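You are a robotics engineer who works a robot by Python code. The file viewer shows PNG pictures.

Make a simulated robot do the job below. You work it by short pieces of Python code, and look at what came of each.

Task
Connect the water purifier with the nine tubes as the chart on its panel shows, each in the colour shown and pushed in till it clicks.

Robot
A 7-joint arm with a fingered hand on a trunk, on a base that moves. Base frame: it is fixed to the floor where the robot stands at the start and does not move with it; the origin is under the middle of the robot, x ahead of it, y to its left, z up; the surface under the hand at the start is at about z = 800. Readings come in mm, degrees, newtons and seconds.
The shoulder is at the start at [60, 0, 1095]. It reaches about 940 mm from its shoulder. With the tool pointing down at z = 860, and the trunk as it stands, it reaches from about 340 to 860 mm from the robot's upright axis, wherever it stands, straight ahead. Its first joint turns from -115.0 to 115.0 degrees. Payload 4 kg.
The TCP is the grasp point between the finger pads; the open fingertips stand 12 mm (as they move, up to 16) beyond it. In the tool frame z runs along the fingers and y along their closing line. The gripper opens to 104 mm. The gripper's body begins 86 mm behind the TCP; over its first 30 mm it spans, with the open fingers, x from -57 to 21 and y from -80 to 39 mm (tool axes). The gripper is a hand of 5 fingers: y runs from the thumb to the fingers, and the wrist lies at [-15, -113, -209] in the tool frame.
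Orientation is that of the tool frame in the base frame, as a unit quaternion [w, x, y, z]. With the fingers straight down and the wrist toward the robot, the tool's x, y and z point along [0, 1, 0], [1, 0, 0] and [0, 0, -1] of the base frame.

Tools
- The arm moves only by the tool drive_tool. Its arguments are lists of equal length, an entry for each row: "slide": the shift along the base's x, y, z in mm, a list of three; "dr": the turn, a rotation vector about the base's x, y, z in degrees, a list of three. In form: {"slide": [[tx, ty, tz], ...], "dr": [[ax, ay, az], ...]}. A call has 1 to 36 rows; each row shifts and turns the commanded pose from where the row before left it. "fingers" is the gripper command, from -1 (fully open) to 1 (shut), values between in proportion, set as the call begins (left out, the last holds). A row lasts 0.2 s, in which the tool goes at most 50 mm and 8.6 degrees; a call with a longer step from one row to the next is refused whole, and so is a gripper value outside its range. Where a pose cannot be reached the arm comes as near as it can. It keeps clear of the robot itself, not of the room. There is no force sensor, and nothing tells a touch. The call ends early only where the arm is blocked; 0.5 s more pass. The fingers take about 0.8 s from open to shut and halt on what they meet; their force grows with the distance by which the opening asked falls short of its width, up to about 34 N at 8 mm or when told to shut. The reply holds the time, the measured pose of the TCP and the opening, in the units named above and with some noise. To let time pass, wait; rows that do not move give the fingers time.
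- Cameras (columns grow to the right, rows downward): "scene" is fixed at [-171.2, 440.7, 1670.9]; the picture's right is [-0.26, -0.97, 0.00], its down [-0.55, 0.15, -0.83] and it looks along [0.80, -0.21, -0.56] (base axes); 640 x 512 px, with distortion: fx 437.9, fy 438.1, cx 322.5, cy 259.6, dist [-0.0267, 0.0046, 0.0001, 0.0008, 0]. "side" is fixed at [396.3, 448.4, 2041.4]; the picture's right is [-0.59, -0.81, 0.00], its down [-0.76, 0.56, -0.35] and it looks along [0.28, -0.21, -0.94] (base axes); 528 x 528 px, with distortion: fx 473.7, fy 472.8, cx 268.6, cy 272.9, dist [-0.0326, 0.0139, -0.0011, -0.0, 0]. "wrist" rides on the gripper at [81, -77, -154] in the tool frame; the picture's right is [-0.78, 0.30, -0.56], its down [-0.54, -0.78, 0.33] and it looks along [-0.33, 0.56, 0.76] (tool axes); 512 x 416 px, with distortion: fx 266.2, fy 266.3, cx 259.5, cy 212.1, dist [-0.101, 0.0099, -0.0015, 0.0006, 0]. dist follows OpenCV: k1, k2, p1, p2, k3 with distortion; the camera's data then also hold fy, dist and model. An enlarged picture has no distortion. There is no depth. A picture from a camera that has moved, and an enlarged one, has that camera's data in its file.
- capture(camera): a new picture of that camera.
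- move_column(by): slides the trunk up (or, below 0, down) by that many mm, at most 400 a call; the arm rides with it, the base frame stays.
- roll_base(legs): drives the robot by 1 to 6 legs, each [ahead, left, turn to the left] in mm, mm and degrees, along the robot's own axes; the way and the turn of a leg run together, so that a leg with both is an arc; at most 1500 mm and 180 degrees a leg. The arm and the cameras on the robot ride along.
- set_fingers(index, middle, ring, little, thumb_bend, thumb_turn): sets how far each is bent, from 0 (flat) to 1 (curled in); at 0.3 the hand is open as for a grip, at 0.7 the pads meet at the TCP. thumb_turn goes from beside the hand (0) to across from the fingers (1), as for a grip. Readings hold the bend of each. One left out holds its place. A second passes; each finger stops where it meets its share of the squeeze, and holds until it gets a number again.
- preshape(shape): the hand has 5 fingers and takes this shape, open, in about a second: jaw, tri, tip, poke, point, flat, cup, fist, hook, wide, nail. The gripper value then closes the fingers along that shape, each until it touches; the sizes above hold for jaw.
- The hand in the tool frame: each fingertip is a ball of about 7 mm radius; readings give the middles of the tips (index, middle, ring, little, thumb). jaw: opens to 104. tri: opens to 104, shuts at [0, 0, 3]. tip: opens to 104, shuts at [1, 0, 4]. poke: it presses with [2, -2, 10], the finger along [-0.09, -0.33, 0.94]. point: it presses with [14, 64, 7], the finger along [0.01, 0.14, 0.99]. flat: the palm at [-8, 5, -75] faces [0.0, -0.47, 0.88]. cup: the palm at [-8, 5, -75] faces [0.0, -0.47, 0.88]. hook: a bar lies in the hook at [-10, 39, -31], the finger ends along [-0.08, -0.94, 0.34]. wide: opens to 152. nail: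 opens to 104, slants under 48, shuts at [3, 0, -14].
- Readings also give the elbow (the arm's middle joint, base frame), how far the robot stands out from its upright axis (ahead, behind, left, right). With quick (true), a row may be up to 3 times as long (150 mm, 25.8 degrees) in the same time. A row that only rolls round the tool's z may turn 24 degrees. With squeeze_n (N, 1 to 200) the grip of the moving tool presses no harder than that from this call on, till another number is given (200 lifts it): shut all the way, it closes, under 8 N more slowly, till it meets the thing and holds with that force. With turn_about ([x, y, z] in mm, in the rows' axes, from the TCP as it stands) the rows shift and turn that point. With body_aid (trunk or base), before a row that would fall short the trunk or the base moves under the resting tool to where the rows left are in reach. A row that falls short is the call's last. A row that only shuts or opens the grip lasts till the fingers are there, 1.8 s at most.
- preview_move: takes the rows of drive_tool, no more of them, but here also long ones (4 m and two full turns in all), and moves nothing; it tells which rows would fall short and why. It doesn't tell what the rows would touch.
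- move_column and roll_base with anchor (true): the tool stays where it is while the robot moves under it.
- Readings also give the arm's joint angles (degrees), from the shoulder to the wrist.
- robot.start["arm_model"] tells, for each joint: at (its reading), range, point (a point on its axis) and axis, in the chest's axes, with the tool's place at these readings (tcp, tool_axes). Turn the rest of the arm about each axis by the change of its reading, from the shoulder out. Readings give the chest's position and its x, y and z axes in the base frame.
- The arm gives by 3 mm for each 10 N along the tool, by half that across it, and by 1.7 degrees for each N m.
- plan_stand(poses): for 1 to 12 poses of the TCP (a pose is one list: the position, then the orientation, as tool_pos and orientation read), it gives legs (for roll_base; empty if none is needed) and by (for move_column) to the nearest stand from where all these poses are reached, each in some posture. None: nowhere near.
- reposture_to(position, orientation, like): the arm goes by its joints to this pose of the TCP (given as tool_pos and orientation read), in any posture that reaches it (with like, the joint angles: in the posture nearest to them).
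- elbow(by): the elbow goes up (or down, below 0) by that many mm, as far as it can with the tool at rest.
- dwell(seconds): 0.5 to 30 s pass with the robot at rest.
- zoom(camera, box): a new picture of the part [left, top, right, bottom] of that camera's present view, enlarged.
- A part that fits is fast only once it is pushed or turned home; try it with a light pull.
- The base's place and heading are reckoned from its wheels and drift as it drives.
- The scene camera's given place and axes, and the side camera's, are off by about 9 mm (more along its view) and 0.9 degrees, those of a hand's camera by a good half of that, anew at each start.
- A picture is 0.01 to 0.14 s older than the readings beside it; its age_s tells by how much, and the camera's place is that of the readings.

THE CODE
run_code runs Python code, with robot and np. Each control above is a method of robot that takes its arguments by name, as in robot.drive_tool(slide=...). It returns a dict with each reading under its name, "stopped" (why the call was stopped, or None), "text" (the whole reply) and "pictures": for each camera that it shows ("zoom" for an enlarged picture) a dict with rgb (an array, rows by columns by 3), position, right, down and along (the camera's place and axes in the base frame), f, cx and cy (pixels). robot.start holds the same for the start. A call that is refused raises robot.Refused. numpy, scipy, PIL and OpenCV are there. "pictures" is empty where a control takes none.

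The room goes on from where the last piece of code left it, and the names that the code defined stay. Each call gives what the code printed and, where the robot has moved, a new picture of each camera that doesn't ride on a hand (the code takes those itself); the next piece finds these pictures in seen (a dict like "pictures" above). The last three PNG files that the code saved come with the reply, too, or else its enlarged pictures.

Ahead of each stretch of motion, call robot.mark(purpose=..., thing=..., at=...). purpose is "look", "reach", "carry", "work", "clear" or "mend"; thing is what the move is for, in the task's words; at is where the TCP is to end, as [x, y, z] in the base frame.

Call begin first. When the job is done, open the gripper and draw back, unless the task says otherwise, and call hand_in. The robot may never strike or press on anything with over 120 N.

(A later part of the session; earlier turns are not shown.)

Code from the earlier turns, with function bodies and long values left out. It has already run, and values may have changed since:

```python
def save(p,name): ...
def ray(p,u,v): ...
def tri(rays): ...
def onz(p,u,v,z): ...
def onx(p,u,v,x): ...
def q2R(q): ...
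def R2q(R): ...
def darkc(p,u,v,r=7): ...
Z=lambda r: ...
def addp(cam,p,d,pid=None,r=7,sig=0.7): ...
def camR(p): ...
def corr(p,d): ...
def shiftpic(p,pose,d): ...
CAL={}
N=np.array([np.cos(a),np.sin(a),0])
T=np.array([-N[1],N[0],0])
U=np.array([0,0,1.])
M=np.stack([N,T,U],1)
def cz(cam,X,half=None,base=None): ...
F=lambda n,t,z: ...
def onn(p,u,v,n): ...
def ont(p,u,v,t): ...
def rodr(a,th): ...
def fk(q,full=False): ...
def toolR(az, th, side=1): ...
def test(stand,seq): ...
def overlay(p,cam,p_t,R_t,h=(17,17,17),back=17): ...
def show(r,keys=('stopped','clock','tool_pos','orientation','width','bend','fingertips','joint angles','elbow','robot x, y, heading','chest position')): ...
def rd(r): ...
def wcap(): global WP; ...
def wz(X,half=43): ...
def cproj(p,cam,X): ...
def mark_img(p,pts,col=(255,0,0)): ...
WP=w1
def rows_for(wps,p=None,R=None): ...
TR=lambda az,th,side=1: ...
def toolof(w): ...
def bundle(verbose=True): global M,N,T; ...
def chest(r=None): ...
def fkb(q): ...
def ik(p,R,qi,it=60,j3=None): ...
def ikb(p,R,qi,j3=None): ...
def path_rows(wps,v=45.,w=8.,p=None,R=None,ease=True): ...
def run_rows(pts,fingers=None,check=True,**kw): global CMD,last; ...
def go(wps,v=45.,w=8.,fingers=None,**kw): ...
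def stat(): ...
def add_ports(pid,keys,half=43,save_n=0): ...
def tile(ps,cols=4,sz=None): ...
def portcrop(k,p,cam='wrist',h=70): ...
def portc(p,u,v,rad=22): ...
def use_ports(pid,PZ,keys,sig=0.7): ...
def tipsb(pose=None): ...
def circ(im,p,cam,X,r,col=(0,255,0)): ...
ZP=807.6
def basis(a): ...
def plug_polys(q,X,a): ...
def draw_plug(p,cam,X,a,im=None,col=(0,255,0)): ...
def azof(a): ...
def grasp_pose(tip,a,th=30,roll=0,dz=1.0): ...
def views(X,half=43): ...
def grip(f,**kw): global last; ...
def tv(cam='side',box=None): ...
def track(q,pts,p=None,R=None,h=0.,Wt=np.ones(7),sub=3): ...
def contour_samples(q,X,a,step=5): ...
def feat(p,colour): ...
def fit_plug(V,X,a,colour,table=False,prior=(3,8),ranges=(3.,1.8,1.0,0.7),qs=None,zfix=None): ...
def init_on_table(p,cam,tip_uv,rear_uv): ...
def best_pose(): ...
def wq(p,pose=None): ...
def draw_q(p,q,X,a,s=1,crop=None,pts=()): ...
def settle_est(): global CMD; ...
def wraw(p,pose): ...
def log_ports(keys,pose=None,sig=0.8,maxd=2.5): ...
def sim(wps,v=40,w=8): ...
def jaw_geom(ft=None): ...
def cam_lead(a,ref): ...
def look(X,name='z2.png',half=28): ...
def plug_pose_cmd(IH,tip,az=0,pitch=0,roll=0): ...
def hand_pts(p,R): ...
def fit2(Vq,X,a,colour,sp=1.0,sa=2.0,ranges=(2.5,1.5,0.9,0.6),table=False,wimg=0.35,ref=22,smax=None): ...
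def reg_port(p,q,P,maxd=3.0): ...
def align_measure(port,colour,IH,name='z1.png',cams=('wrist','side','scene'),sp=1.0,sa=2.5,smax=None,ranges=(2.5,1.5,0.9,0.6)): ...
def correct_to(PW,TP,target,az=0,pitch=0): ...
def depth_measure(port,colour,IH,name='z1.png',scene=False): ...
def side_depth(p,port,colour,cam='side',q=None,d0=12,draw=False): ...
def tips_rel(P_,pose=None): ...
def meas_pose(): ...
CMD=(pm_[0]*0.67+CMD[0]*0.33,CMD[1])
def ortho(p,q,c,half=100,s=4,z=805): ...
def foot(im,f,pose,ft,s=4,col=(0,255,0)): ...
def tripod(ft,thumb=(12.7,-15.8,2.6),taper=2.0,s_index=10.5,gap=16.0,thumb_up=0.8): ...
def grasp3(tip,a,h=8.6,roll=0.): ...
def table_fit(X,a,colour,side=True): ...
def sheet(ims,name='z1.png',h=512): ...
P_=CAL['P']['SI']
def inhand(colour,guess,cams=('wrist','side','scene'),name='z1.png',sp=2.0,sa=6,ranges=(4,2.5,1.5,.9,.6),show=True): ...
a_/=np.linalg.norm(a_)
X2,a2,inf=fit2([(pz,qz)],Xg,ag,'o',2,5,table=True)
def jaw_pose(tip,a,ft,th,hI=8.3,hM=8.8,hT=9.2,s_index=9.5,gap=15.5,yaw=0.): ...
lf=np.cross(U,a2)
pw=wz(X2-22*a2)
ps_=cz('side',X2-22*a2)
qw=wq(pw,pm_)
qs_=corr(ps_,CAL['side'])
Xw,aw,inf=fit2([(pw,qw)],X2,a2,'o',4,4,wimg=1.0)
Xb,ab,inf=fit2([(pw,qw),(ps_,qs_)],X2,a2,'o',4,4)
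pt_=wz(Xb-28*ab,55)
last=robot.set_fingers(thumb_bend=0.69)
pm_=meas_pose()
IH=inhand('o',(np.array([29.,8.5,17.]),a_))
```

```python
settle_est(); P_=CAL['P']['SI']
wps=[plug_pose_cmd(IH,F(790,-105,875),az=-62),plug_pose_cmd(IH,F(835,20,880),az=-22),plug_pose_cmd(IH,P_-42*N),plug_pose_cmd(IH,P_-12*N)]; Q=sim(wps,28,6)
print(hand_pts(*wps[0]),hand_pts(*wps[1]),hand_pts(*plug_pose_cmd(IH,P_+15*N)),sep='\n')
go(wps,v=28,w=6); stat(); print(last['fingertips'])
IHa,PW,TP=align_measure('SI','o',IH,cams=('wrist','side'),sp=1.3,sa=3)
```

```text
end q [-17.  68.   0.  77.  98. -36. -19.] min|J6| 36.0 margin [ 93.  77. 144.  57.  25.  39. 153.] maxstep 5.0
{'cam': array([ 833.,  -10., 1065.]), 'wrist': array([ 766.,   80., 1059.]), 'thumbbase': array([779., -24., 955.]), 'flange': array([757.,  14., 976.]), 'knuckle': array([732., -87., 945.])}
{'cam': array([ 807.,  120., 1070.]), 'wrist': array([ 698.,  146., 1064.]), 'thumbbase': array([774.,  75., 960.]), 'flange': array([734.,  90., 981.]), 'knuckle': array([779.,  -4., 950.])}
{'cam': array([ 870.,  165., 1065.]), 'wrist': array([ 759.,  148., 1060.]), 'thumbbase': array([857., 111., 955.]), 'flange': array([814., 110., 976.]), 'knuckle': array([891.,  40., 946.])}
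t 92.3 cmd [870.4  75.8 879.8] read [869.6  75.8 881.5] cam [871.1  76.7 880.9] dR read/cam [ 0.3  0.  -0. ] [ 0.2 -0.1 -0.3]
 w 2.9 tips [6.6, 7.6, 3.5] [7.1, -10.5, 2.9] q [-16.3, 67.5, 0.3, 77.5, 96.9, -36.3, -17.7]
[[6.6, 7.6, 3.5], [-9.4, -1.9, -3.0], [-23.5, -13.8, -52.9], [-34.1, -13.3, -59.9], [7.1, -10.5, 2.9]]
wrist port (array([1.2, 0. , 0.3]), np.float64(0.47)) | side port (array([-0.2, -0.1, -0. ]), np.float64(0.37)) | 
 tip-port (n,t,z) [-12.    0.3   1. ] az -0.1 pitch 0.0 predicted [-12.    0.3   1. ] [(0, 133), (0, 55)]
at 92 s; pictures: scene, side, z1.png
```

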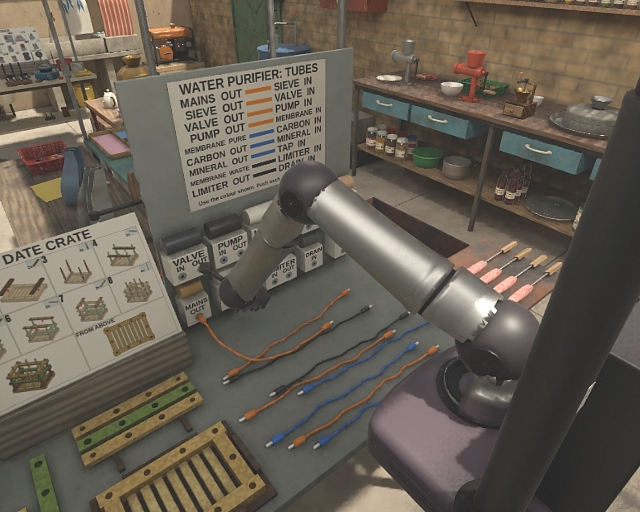

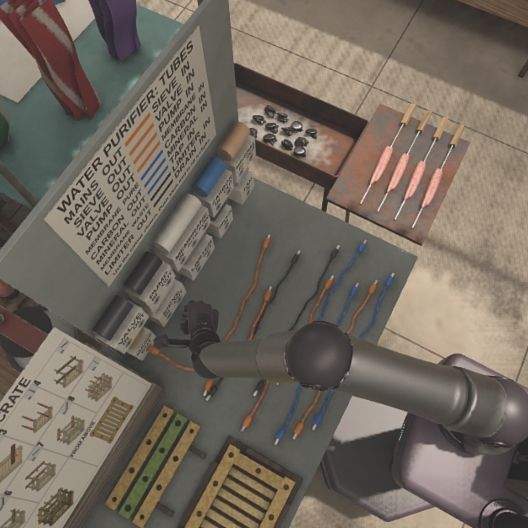

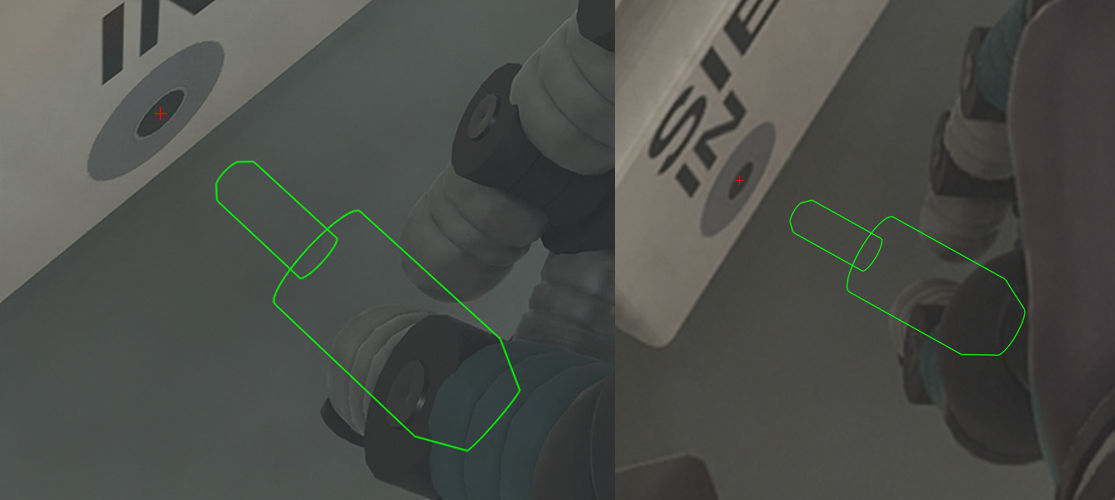

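```python
A=cz('side',F(760,-90,808)); qA=corr(A,CAL['side']); im,f=ortho(A,qA,(760,-90),100,4)
pt,Rt=best_pose(); pw=wz(pt+Rt@np.array([0,0,-12.]),62); qw=wq(pw,(pt,Rt)); im2=draw_q(pw,qw,None,None,2,pts=list(tipsb((pt,Rt))))
sheet([im,im2],h=800)
```

```text
at 92 s; pictures: z1.png
```

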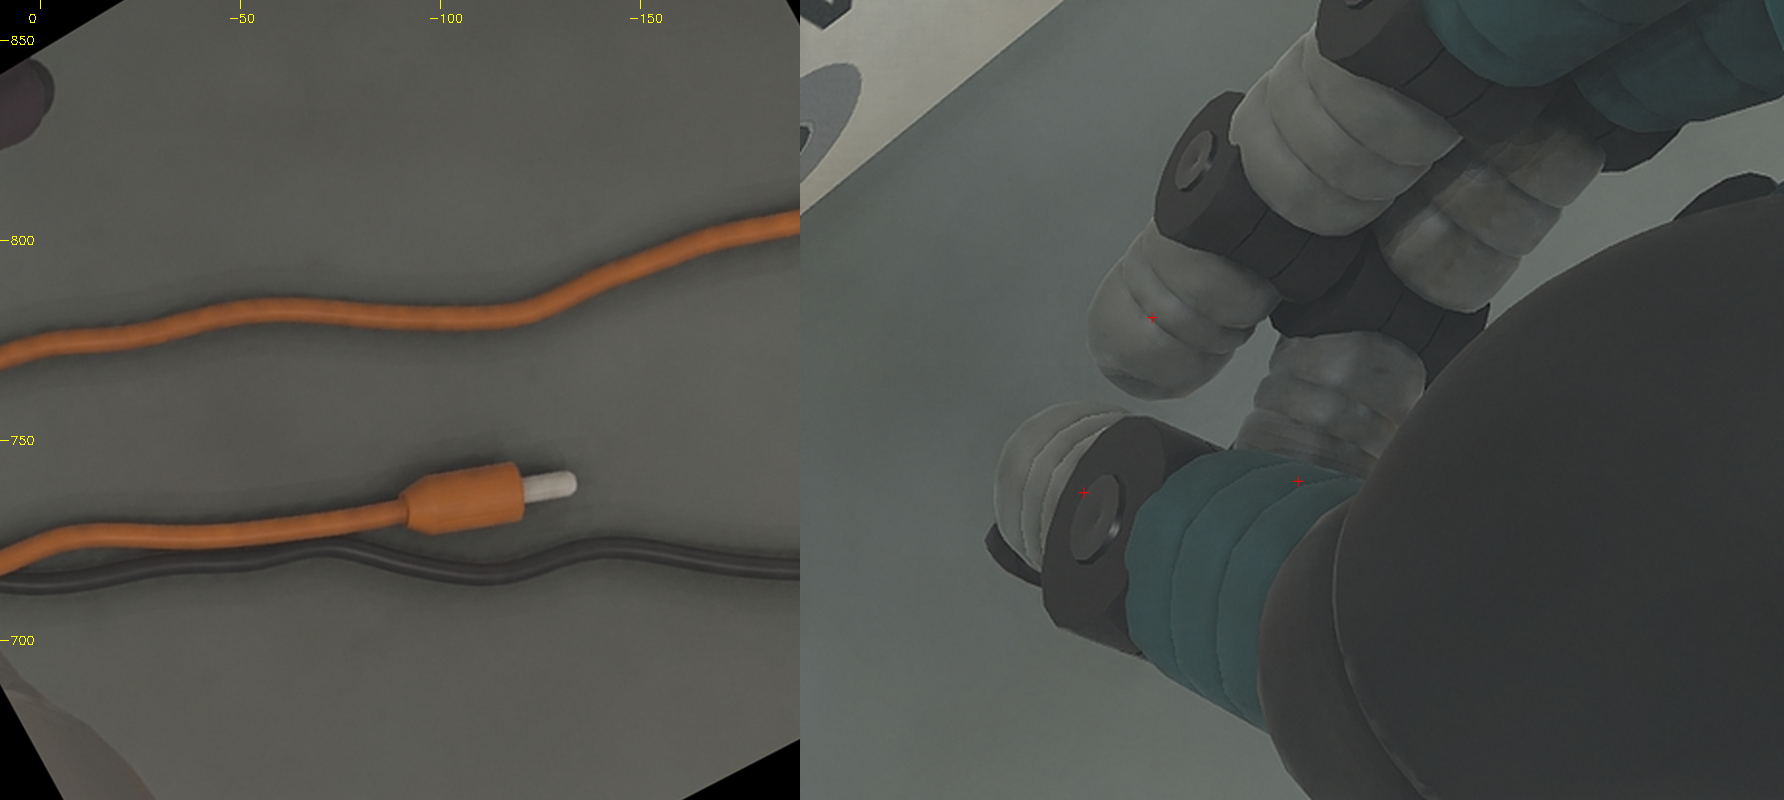

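```python
def hub(q,uv,x,pose):
    o,d=ray(q,*uv); o=pose[1].T@(o-pose[0]); d=pose[1].T@d; return o+d*(x-o[0])/d[0]
k=416/800; ft=np.array(last['fingertips'])
for nm,uv,i,w in (('index DIP',((1194-800)*k,160*k),0,8.0),('thumb IP',((1095-800)*k,518*k),4,9.0)):
    h=hub(qw,uv,ft[i][0]+w,(pt,Rt)); d=ft[i]-h; print(nm,h,'tip',ft[i],'len %.1f slant %.0f'%(np.hypot(d[1],d[2]),np.degrees(np.arctan2(abs(d[1]),d[2]))))
print('PIP',hub(qw,((1357-800)*k,0),ft[0][0]+8.5,(pt,Rt)))
print('thumb nail edge',hub(qw,((990-800)*k,535*k),ft[4][0]+3,(pt,Rt)))
```

```text
index DIP [ 14.6  15.4 -10.5] tip [6.6 7.6 3.5] len 16.0 slant 29
thumb IP [ 16.1 -21.1 -20. ] tip [  7.1 -10.5   2.9] len 25.3 slant 25
PIP [ 15.1  24.4 -30.6]
thumb nail edge [ 10.1 -14.8  11.6]
at 92 s; pictures: none, as the robot has not moved
```

```python
from scipy.optimize import minimize
def elastica(p0,az0,p1,az1=None,L=392.,n=20,th0=None,sgn=1):
    """planar rod from clamp p0 (leaving along az0) to p1; returns angles, end az, end moment/EI, force/EI"""
    ds=L/n
    th=np.radians(az0)+sgn*np.linspace(0,2,n) if th0 is None else th0
    def E(th):
        e=(th[0]-np.radians(az0))**2*2+(np.diff(th)**2).sum()
        if az1 is not None: e+=2*(th[-1]-np.radians(az1))**2
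        return e
    con={'type':'eq','fun':lambda th:(np.array([np.cos(th).sum(),np.sin(th).sum()])*ds+p0-p1)/100}
    s=minimize(E,th,constraints=[con],method='SLSQP',options=dict(maxiter=300)); th=s.x
    pts=p0+np.vstack([[0,0],np.cumsum(np.stack([np.cos(th),np.sin(th)],1)*ds,0)])
    return th,np.degrees(th[-1]),pts
th=None
for p1 in [(732,-92),(760,-95),(790,-85),(820,-65),(845,-35),(855,0),(858,40),(858,84)]:
    th,az,pts=elastica(np.array([889,177.]),180,np.array(p1,float),th0=th); print(p1,round(az-360),'loop reaches n',pts[:,0].min().round())
Xg,ag=F(739,-134,ZP),M@np.array([np.cos(np.radians(-81)),np.sin(np.radians(-81)),0]); Xg,ag,inf=fit2([(A,qA)],Xg,ag,'o',3,8,table=True); print(Xg@M,azof(ag),inf)
```

```text
(732, -92) -70 loop reaches n 704.0
(760, -95) -62 loop reaches n 716.0
(790, -85) -50 loop reaches n 722.0
(820, -65) -36 loop reaches n 725.0
(845, -35) -20 loop reaches n 726.0
(855, 0) -6 loop reaches n 721.0
(858, 40) 8 loop reaches n 716.0
(858, 84) 24 loop reaches n 713.0
[ 739.2 -132.8  807.6] -80.7617175176315 [(51, 52)]
at 92 s; pictures: none, as the robot has not moved
```

```python
FTE=np.array([[6.5,6.7,4.0],[-10,1.8,-1.2],[-23.5,-13.8,-52.9],[-34.1,-13.3,-59.9],[0.5,-32,3.]])
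(gp,gR),_=jaw_pose(Xg,ag,FTE,[0.5,-17,2.8],s_index=5)
robot.mark(purpose='mend',thing='orange tube, second end',at=[float(v) for v in gp])
settle_est(); lf=np.cross(U,ag)
wps=[(CMD[0]-35*N+5*U,CMD[1]),(gp+45*ag+10*lf+40*U,gR)]; sim(wps); go(wps,squeeze_n=20)
last=robot.set_fingers(index=0.70,middle=0.728,thumb_bend=0.52,thumb_turn=0.99); stat(); print(last['fingertips']); settle_est(); jaw_geom()
X2,a2,im=table_fit(Xg,ag,'o')
pz=wz(X2,90); im2,f=ortho(pz,wq(pz,CMD),(X2@N,X2@T),80,4); sheet([im,im2],h=640)
```

```text
end q [  7.  74.   6.  63. 144. -72.  -3.] min|J6| 36.0 margin [ 93.  81. 141.  61.  20.  43. 158.] maxstep 6.0
t 96.3 cmd [ 740.6 -148.8  850.6] read [ 741.3 -150.1  850.3] cam [ 741.5 -148.8  851.1] dR read/cam [0.1 0.4 0.4] [-0.1  0.4  0.4]
 w 24.2 tips [6.6, 7.6, 3.5] [0.8, -32.4, 4.0] q [6.9, 74.4, 6.3, 63.0, 143.5, -72.3, -3.0]
[[6.6, 7.6, 3.5], [-10.4, 0.8, 0.7], [-23.5, -13.8, -52.9], [-34.1, -13.3, -59.9], [0.8, -32.4, 4.0]]
spacing 18.5 a [92. 37. 15.] theta 9.4 phi 21.5 thumb behind index 19.9 cam lead over index centre 30.0
plug [ 738.  -132.4  807.6] az -80.2 [(45, 134)] was [ 739.2 -132.8  807.6] -80.8
at 96 s; pictures: scene, side, z1.png
```

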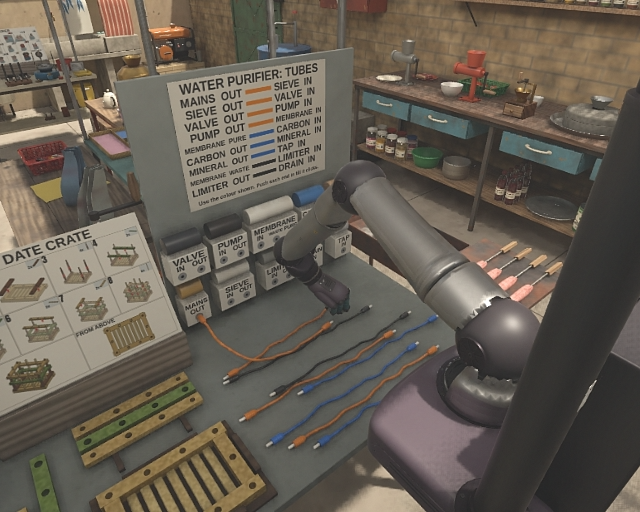

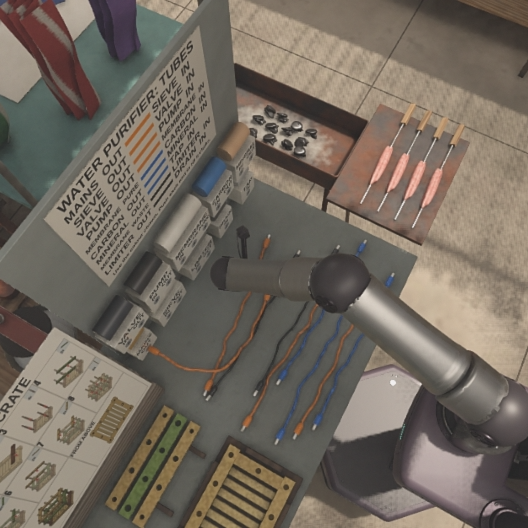

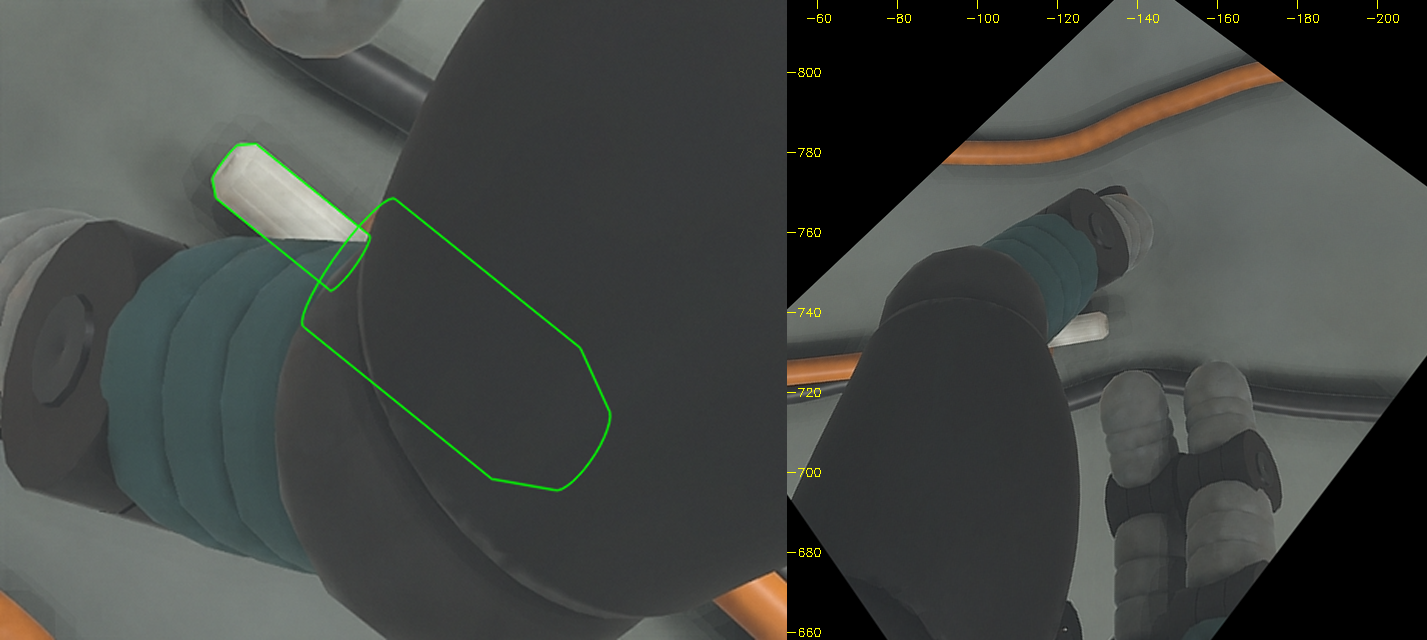

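```python
last=robot.set_fingers(index=0.715,middle=0.748); print(last['fingertips'],last['bend']); jaw_geom()
FTn=np.array(last['fingertips']); THC=np.array([FTn[4][0],-18,2.8])
(gp,gR),GB=jaw_pose(X2,a2,FTn,THC,hI=8.3,hM=8.6,hT=9.3,s_index=5); print(GB*100); tips_rel(X2,(gp,gR))
```

```text
[[6.2, 4.0, 2.9], [-9.2, -0.4, -3.2], [-23.5, -13.8, -52.9], [-34.1, -13.3, -59.9], [0.8, -32.4, 4.0]] [0.71, 0.74, 0.94, 0.96, 0.55, 1.0]
spacing 17.1 a [90. 26. 36.] theta 21.6 phi 14.9 thumb behind index 13.8 cam lead over index centre 5.8
[[ 90.5  18.7  38.1]
 [ 25.4 -95.8 -13.5]
 [ 34.   21.9 -91.5]]
index [-18.7  17.2   0.7] middle [-21.6  34.1   1. ] thumb [12.5 36.5  2.6]
at 97 s; pictures: scene, side
```

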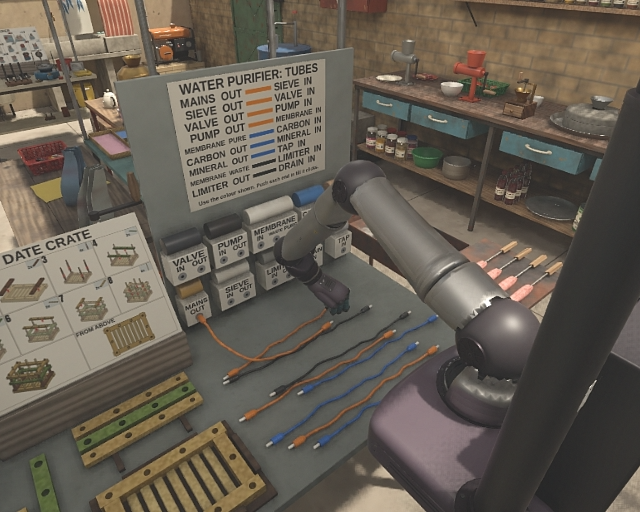

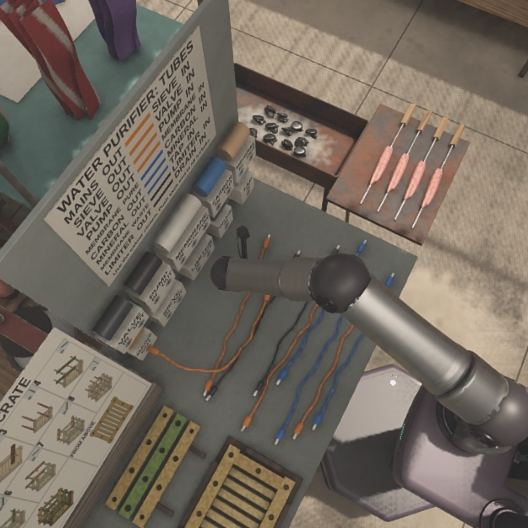

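```python
lf=np.cross(U,a2)
go([(gp+53*a2+11*lf+14*U,gR),(gp+53*a2+11*lf+.6*U,gR)],v=18)
run_rows([(gp+d*a2+l*lf+.6*U,gR) for d,l in ((54,1),(53,-10),(44,-3),(32,0),(18,0),(6,0))]+[(gp,gR)]); stat(); print(last['fingertips'])
pm_=meas_pose(); pw=wz(X2-22*a2,55); qw=wq(pw,pm_); Xb,ab,inf=fit2([(pw,qw)],X2,a2,'o',3,4,table=True); print(Xb@M,azof(ab),inf)
def tips_plug(X,a,pose):
    a=a/np.linalg.norm(a); l=np.cross(U,a); l/=np.linalg.norm(l); Bm=np.stack([a,l,np.cross(a,l)],1); ft=pose[0]+np.array(last['fingertips'])@pose[1].T
    print('index',(ft[0]-X)@Bm,'middle',(ft[1]-X)@Bm,'thumb',(ft[4]-X)@Bm)
tips_plug(Xb,ab,pm_); sheet([draw_q(pw,qw,Xb,ab),cz('scene',X2-25*a2,30)['rgb']],h=600)
```

```text
t 101.1 cmd [ 720.  -107.4  809.1] read [ 718.8 -110.7  809.9] cam [ 721.2 -109.7  810.5] dR read/cam [-0.1  0.  -0.1] [-0.2  0.2 -0.2]
 w 22.6 tips [5.5, 5.5, 3.0] [0.8, -32.4, 4.0] q [1.8, 75.7, 5.6, 70.9, 140.2, -62.7, 12.7]
[[5.5, 5.5, 3.0], [-10.0, -2.3, -3.9], [-23.5, -13.8, -52.9], [-34.1, -13.3, -59.9], [0.8, -32.4, 4.0]]
[ 739.9 -134.4  807.6] -76.52492417771656 [(134, 134)]
index [-21.  -17.8   1.2] middle [-39.2 -13.5   2.6] thumb [-32.2  18.7   3.5]
at 101 s; pictures: scene, side, z1.png
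```

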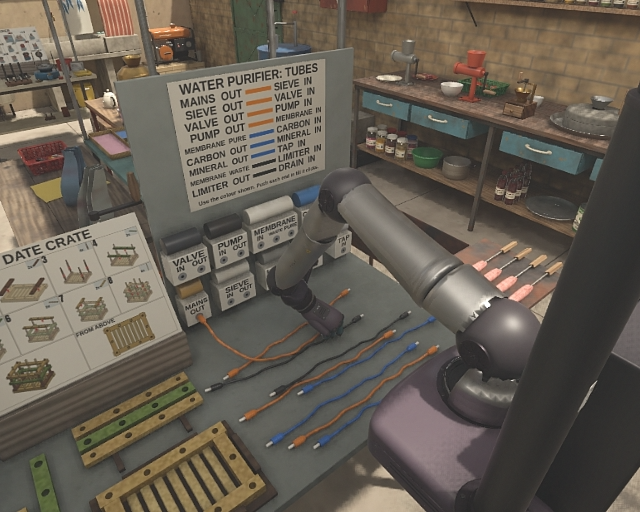

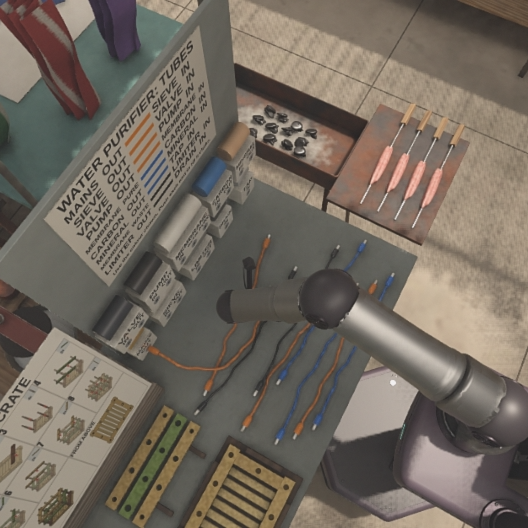

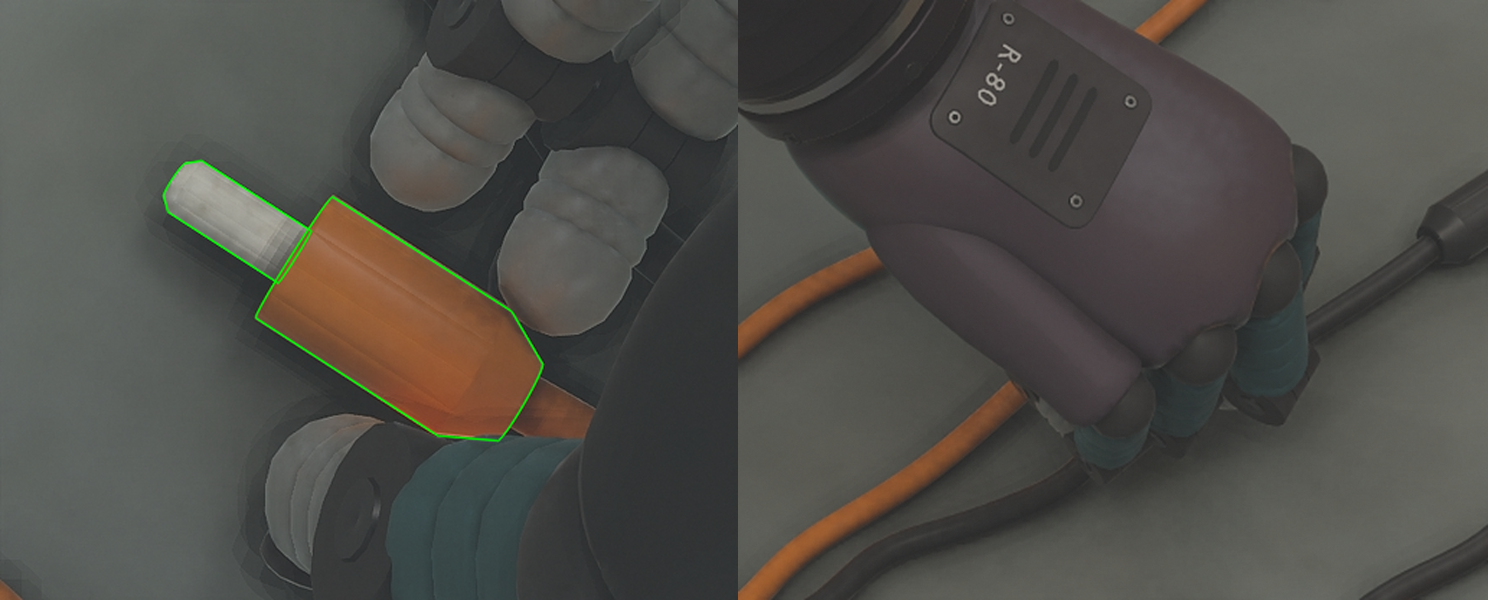

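```python
last=robot.set_fingers(thumb_bend=0.70); stat(); print(last['fingertips']); tips_plug(Xb,ab,meas_pose())
robot.mark(purpose='carry',thing='orange tube, second end to SIEVE IN',at=[float(v) for v in P_-15*N])
go([(CMD[0]+[0,0,30]+5*lf,CMD[1])],v=14); stat(); print(last['fingertips'])
pt,Rt=best_pose(); ft=np.array(last['fingertips']); a_=(ft[0]-ft[1])/np.linalg.norm(ft[0]-ft[1]); l_=np.cross(GB[:,2],a_)
IH=inhand('o',(ft[0]+a_*21+l_*11-2*GB[:,2],a_))
```

```text
t 102.4 cmd [ 720.  -107.4  809.1] read [ 723.2 -108.3  812.6] cam [ 723.6 -107.6  812.9] dR read/cam [-0.1 -0.4  0.1] [-0.1 -0.3 -0.1]
 w 11.3 tips [6.3, 6.0, 4.8] [-0.9, -19.0, 4.5] q [1.7, 75.4, 5.7, 70.9, 140.2, -62.6, 12.7]
[[6.3, 6.0, 4.8], [-11.0, 3.5, -0.7], [-23.5, -13.8, -52.9], [-34.1, -13.3, -59.9], [-0.9, -19.0, 4.5]]
index [-21.  -14.    2.4] middle [-39.2 -14.8   1.1] thumb [-32.5   9.3   3.4]
t 104.0 cmd [ 724.9 -106.6  839.1] read [ 724.9 -105.5  838.9] cam [ 724.7 -106.1  838.6] dR read/cam [-0.  -0.  -0.1] [-0.1  0.1 -0.3]
 w 9.3 tips [5.1, 11.4, 4.5] [0.5, -13.2, 3.9] q [2.1, 72.0, 6.6, 72.5, 140.5, -64.7, 11.8]
[[5.1, 11.4, 4.5], [-11.8, 8.2, 0.6], [-23.5, -13.8, -52.9], [-34.1, -13.3, -59.9], [0.5, -13.2, 3.9]]
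tip [ 736.6 -136.2  834.9] az -72.1 pitch 6.0 | tool tip [28.4  2.4 15.8] axis [95.8 10.1 27. ] cam lead 28.8 [(114, 146), (0, 52), (0, 46)]
   index [-24.4 -12.1   2.8] middle [-42.  -10.6   2.2] thumb [-31.5  11.7   5.7]
at 104 s; pictures: scene, side, z1.png
```

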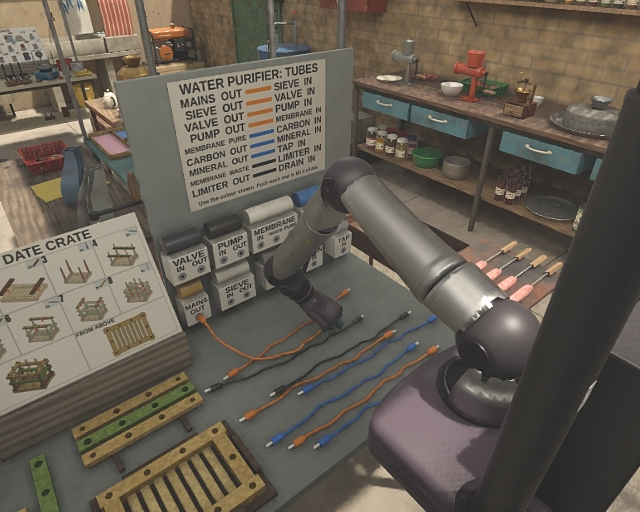

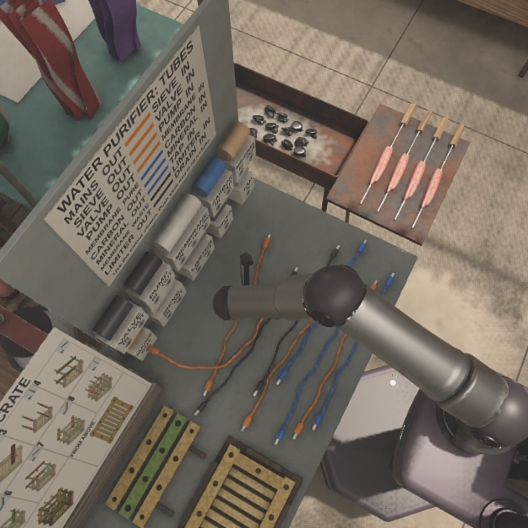

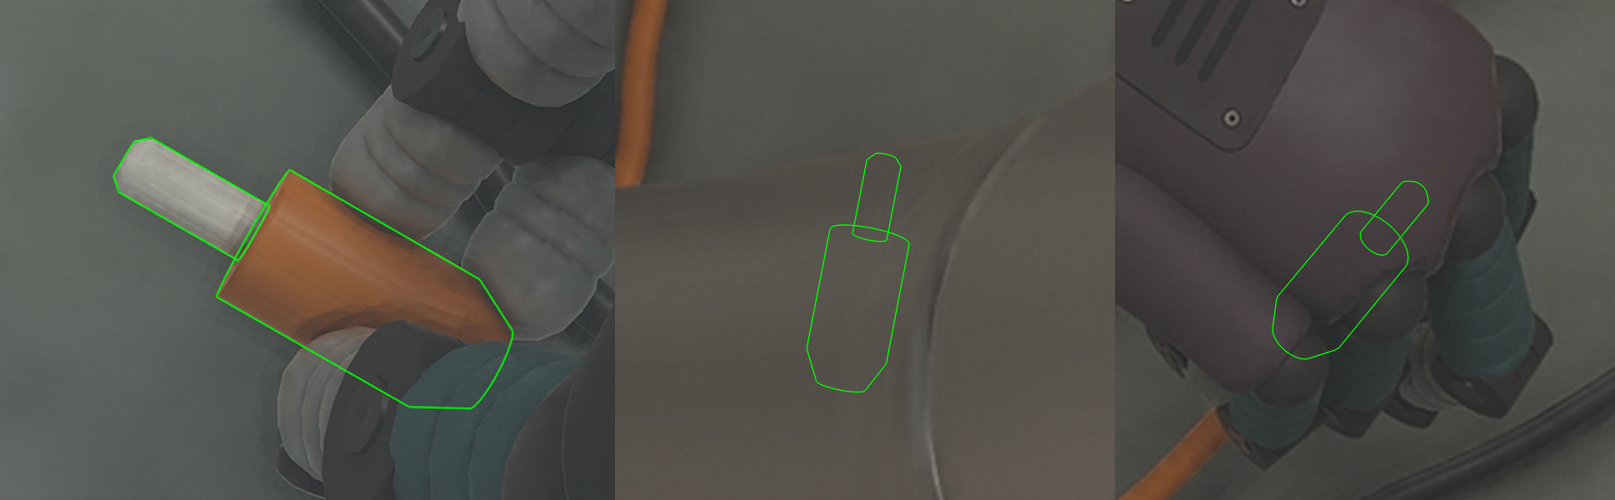

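```python
last=robot.set_fingers(middle=0.80,index=0.73); stat(); print(last['fingertips'],last['bend'])
IH=inhand('o',IH,cams=('wrist',))
```

```text
t 105.1 cmd [ 724.9 -106.6  839.1] read [ 725.1 -105.4  838.8] cam [ 725.  -106.   838.5] dR read/cam [-0.   0.1  0. ] [-0.1  0.1 -0.2]
 w 0.1 tips [5.8, 2.5, 2.5] [1.3, -9.9, 3.0] q [2.1, 72.1, 6.6, 72.5, 140.5, -64.7, 11.9]
[[5.8, 2.5, 2.5], [-11.5, 5.5, 1.6], [-23.5, -13.8, -52.9], [-34.1, -13.3, -59.9], [1.3, -9.9, 3.0]] [0.72, 0.71, 0.94, 0.96, 0.69, 1.0]
tip [ 736.8 -136.1  834.8] az -72.1 pitch 6.0 | tool tip [28.4  2.4 15.8] axis [95.8 10.1 27. ] cam lead 28.8 [(0, 146)]
   index [-25.2  -3.6   6.2] middle [-41.7  -7.7   1.8] thumb [-30.6   8.4   6.3]
at 105 s; pictures: scene, side, z1.png
```

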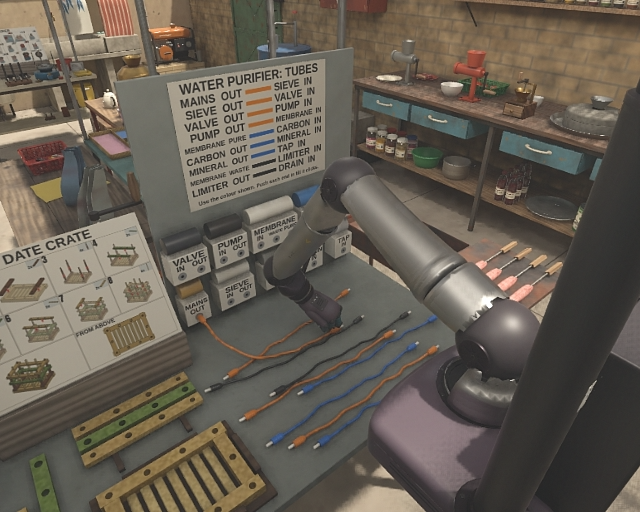

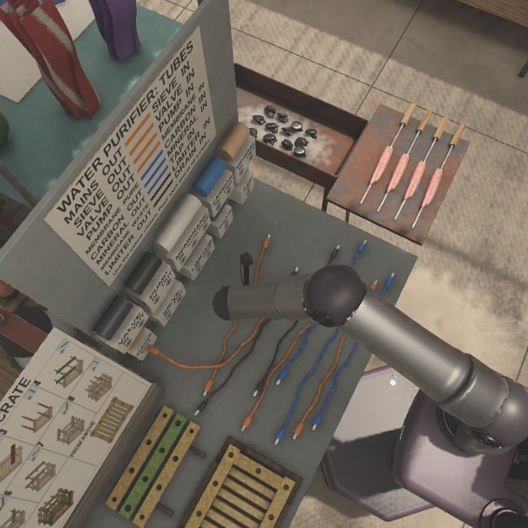

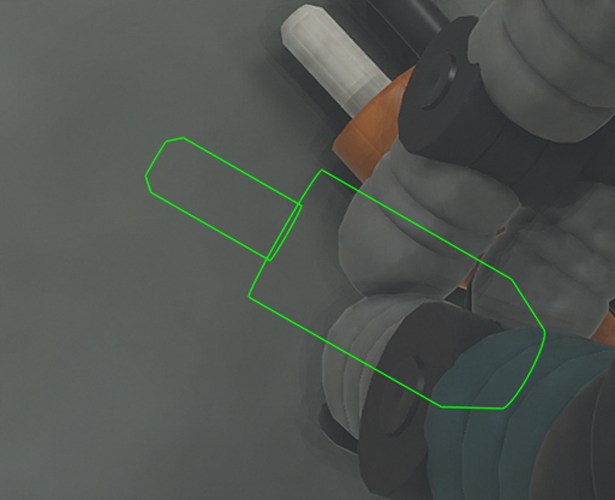

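```python
robot.mark(purpose='mend',thing='orange tube, second end',at=[float(v) for v in F(720,-105,800)])
last=robot.preshape(shape='nail'); print(last['fingertips'],last['bend'],last['width']); stat(); settle_est()
pz=wz(F(720,-115,808),80); qz=wq(pz,CMD); im2,f=ortho(pz,qz,(720,-115),70,5); sheet([pz['rgb'],im2],h=700)
```

```text
[[0.4, 58.0, 0.9], [-8.5, -4.3, -45.5], [-23.6, -9.7, -53.6], [-35.9, -10.2, -61.8], [0.3, -58.0, 2.5]] [0.3, 0.92, 0.95, 0.97, 0.33, 0.98] 99.0
t 106.0 cmd [ 724.9 -106.6  839.1] read [ 725.1 -105.4  838.8] cam [ 724.9 -105.9  838.5] dR read/cam [-0.   0.1  0. ] [-0.1  0.1 -0.2]
 w 99.0 tips [0.4, 58.0, 0.9] [0.3, -58.0, 2.5] q [2.1, 72.1, 6.6, 72.5, 140.5, -64.7, 11.9]
at 106 s; pictures: scene, side, z1.png
```

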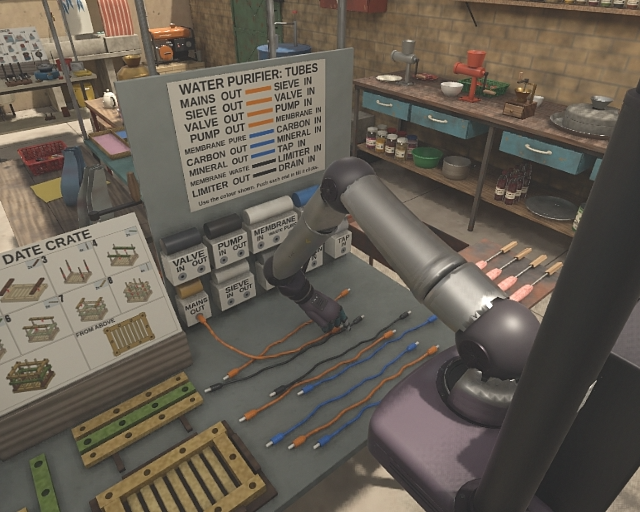

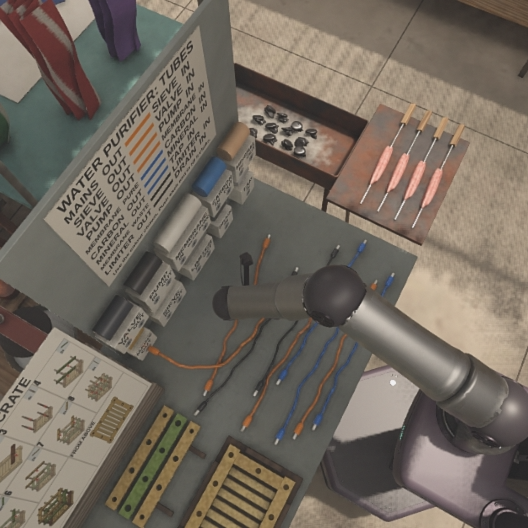

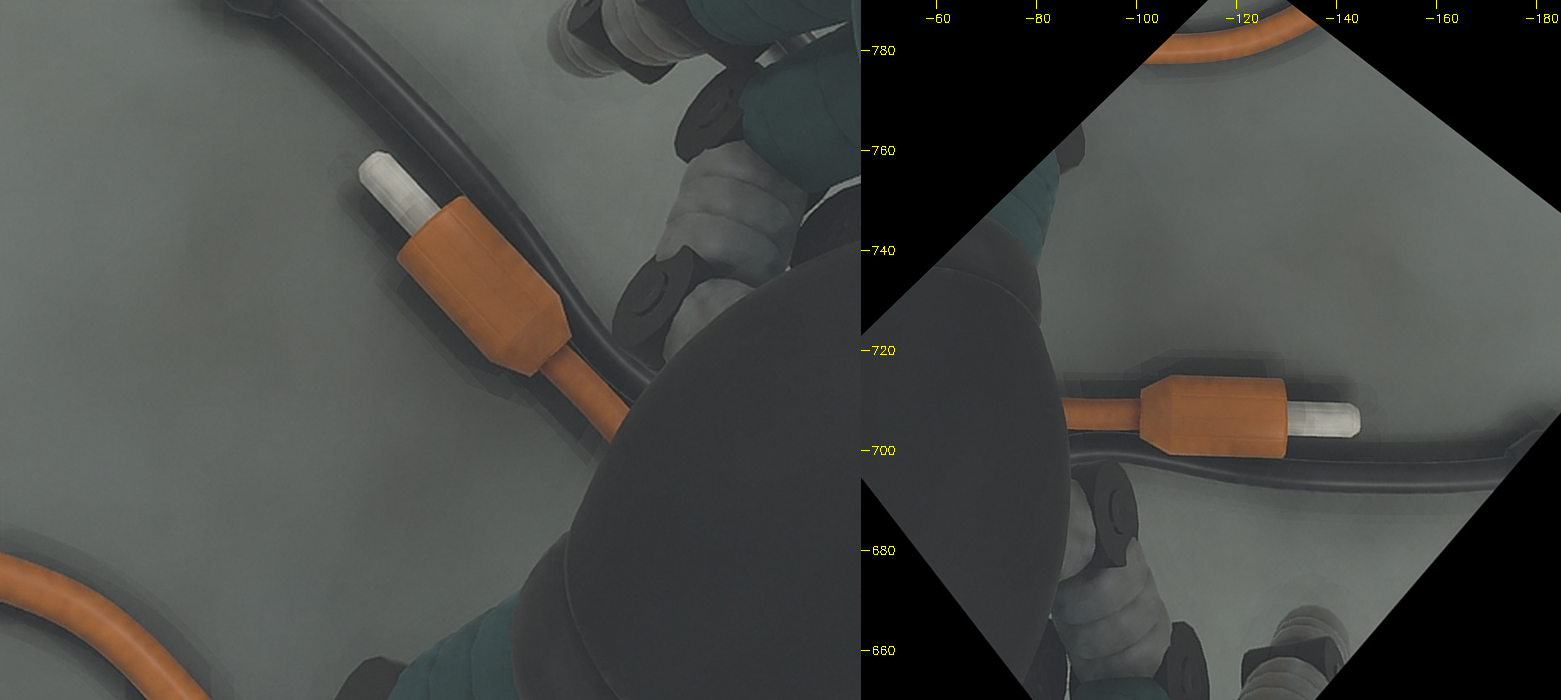

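```python
k=416/700; Xg,ag=init_on_table(pz,'wrist',(370*k,162*k),(553*k,356*k)); Xg=onz(qz,370*k,162*k,ZP); r_=onz(qz,553*k,356*k,ZP); ag=(Xg-r_)/np.linalg.norm(Xg-r_)
X2,a2,inf=fit2([(pz,qz)],Xg,ag,'o',2,5,table=True); print(X2@M,azof(a2),inf)
Rn=TR(azof(a2),28); tgt=X2+15*a2+8*np.cross(U,a2)+[0,0,32]-Rn@np.array([2,0,-8.])
wps=[(tgt,Rn)]; sim(wps,20,6); go(wps,v=20,w=6,fingers=0.5,squeeze_n=12); stat(); print(last['fingertips'],last['bend']); settle_est()
pt,Rt=CMD; pw=wz(pt+Rt@np.array([0,0,-14.]),62); qw=wq(pw,(pt,Rt)); im2=draw_q(pw,qw,None,None,2,pts=list(tipsb((pt,Rt))))
c=pt+Rt@np.array([0,0,-14.]); sheet([im2,cz('scene',c,22)['rgb']],h=760)
```

```text
[ 706.9 -143.8  807.6] -91.43445582752457 [(83, 83)]
end q [  7.  85.   5.  48. 151. -88.  18.] min|J6| 67.0 margin [105.  70. 140.  46.  13.  27. 154.] maxstep 5.0
t 107.9 cmd [ 714.5 -161.   831.6] read [ 713.1 -160.6  831.6] cam [ 714.6 -160.2  830.1] dR read/cam [-0.  -0.   0.2] [ 0.1 -0.   0.1]
 w 26.7 tips [1.8, 18.3, -13.9] [1.0, -22.1, -16.0] q [10.9, 85.0, 14.3, 49.0, 141.6, -89.4, 21.6]
[[1.8, 18.3, -13.9], [-9.4, -4.0, -48.0], [-24.9, -7.2, -56.3], [-36.5, -7.8, -61.7], [1.0, -22.1, -16.0]] [0.72, 0.93, 0.95, 0.96, 0.5, 1.0]
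at 108 s; pictures: scene, side, z1.png
```

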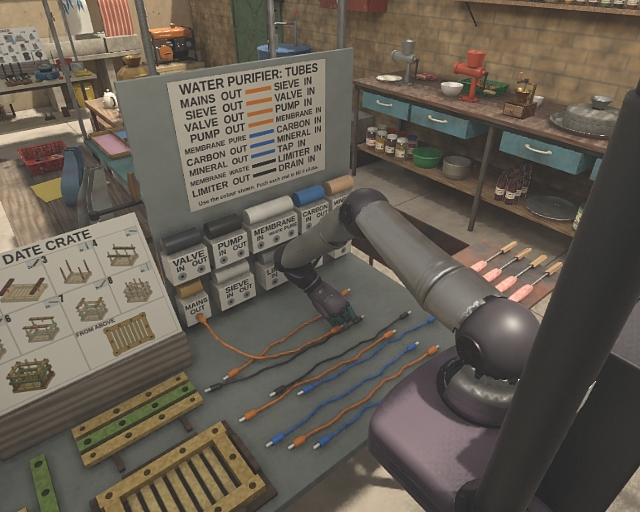

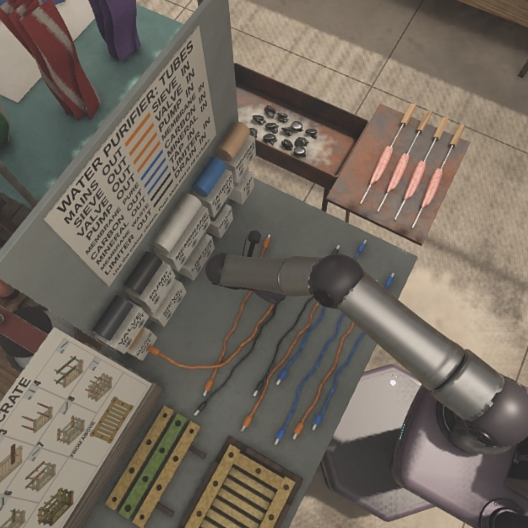

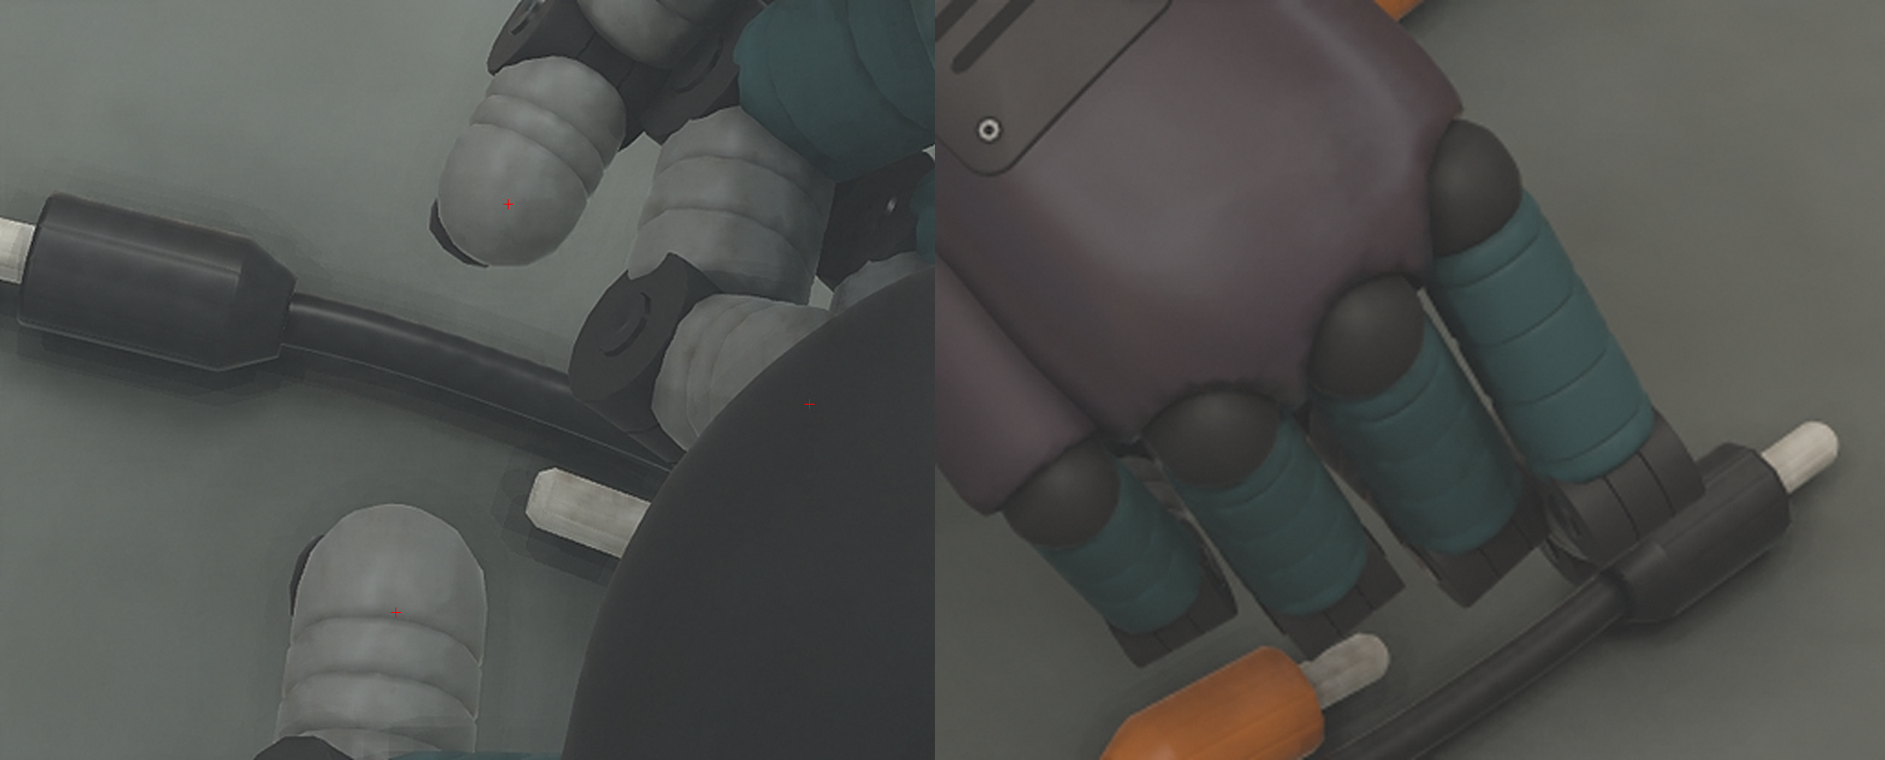

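```python
XK,aK=onz(qw,-5*416/760,250*416/760,ZP),None
lf=np.cross(U,a2)
go([(CMD[0]+12*U+4*lf,CMD[1])],v=15,squeeze_n=200)
last=robot.set_fingers(index=0.60,middle=0.0,ring=0.97,little=0.97,thumb_bend=0.57,thumb_turn=0.985); stat(); print(last['fingertips'],last['bend']); settle_est()
pz=wz(X2+10*a2,95); qz=wq(pz,CMD); im2,f=ortho(pz,qz,(X2@N,X2@T),80,4); sheet([WP['rgb'],im2,cz('scene',X2,40)['rgb']],h=560)
```

```text
t 110.2 cmd [ 718.1 -160.7  843.1] read [ 717.1 -162.2  843.8] cam [ 718.  -161.2  843.9] dR read/cam [-0.   0.   0.3] [-0.1 -0.   0. ]
 w 23.9 tips [5.8, 12.7, -0.3] [2.2, -26.2, 3.5] q [11.0, 83.8, 14.5, 49.2, 141.5, -90.4, 21.1]
[[5.8, 12.7, -0.3], [-10.5, 29.5, -10.1], [-24.1, -12.9, -57.5], [-34.9, -12.2, -63.1], [2.2, -26.2, 3.5]] [0.7, 0.6, 0.97, 0.97, 0.56, 1.0]
at 110 s; pictures: scene, side, z1.png
```

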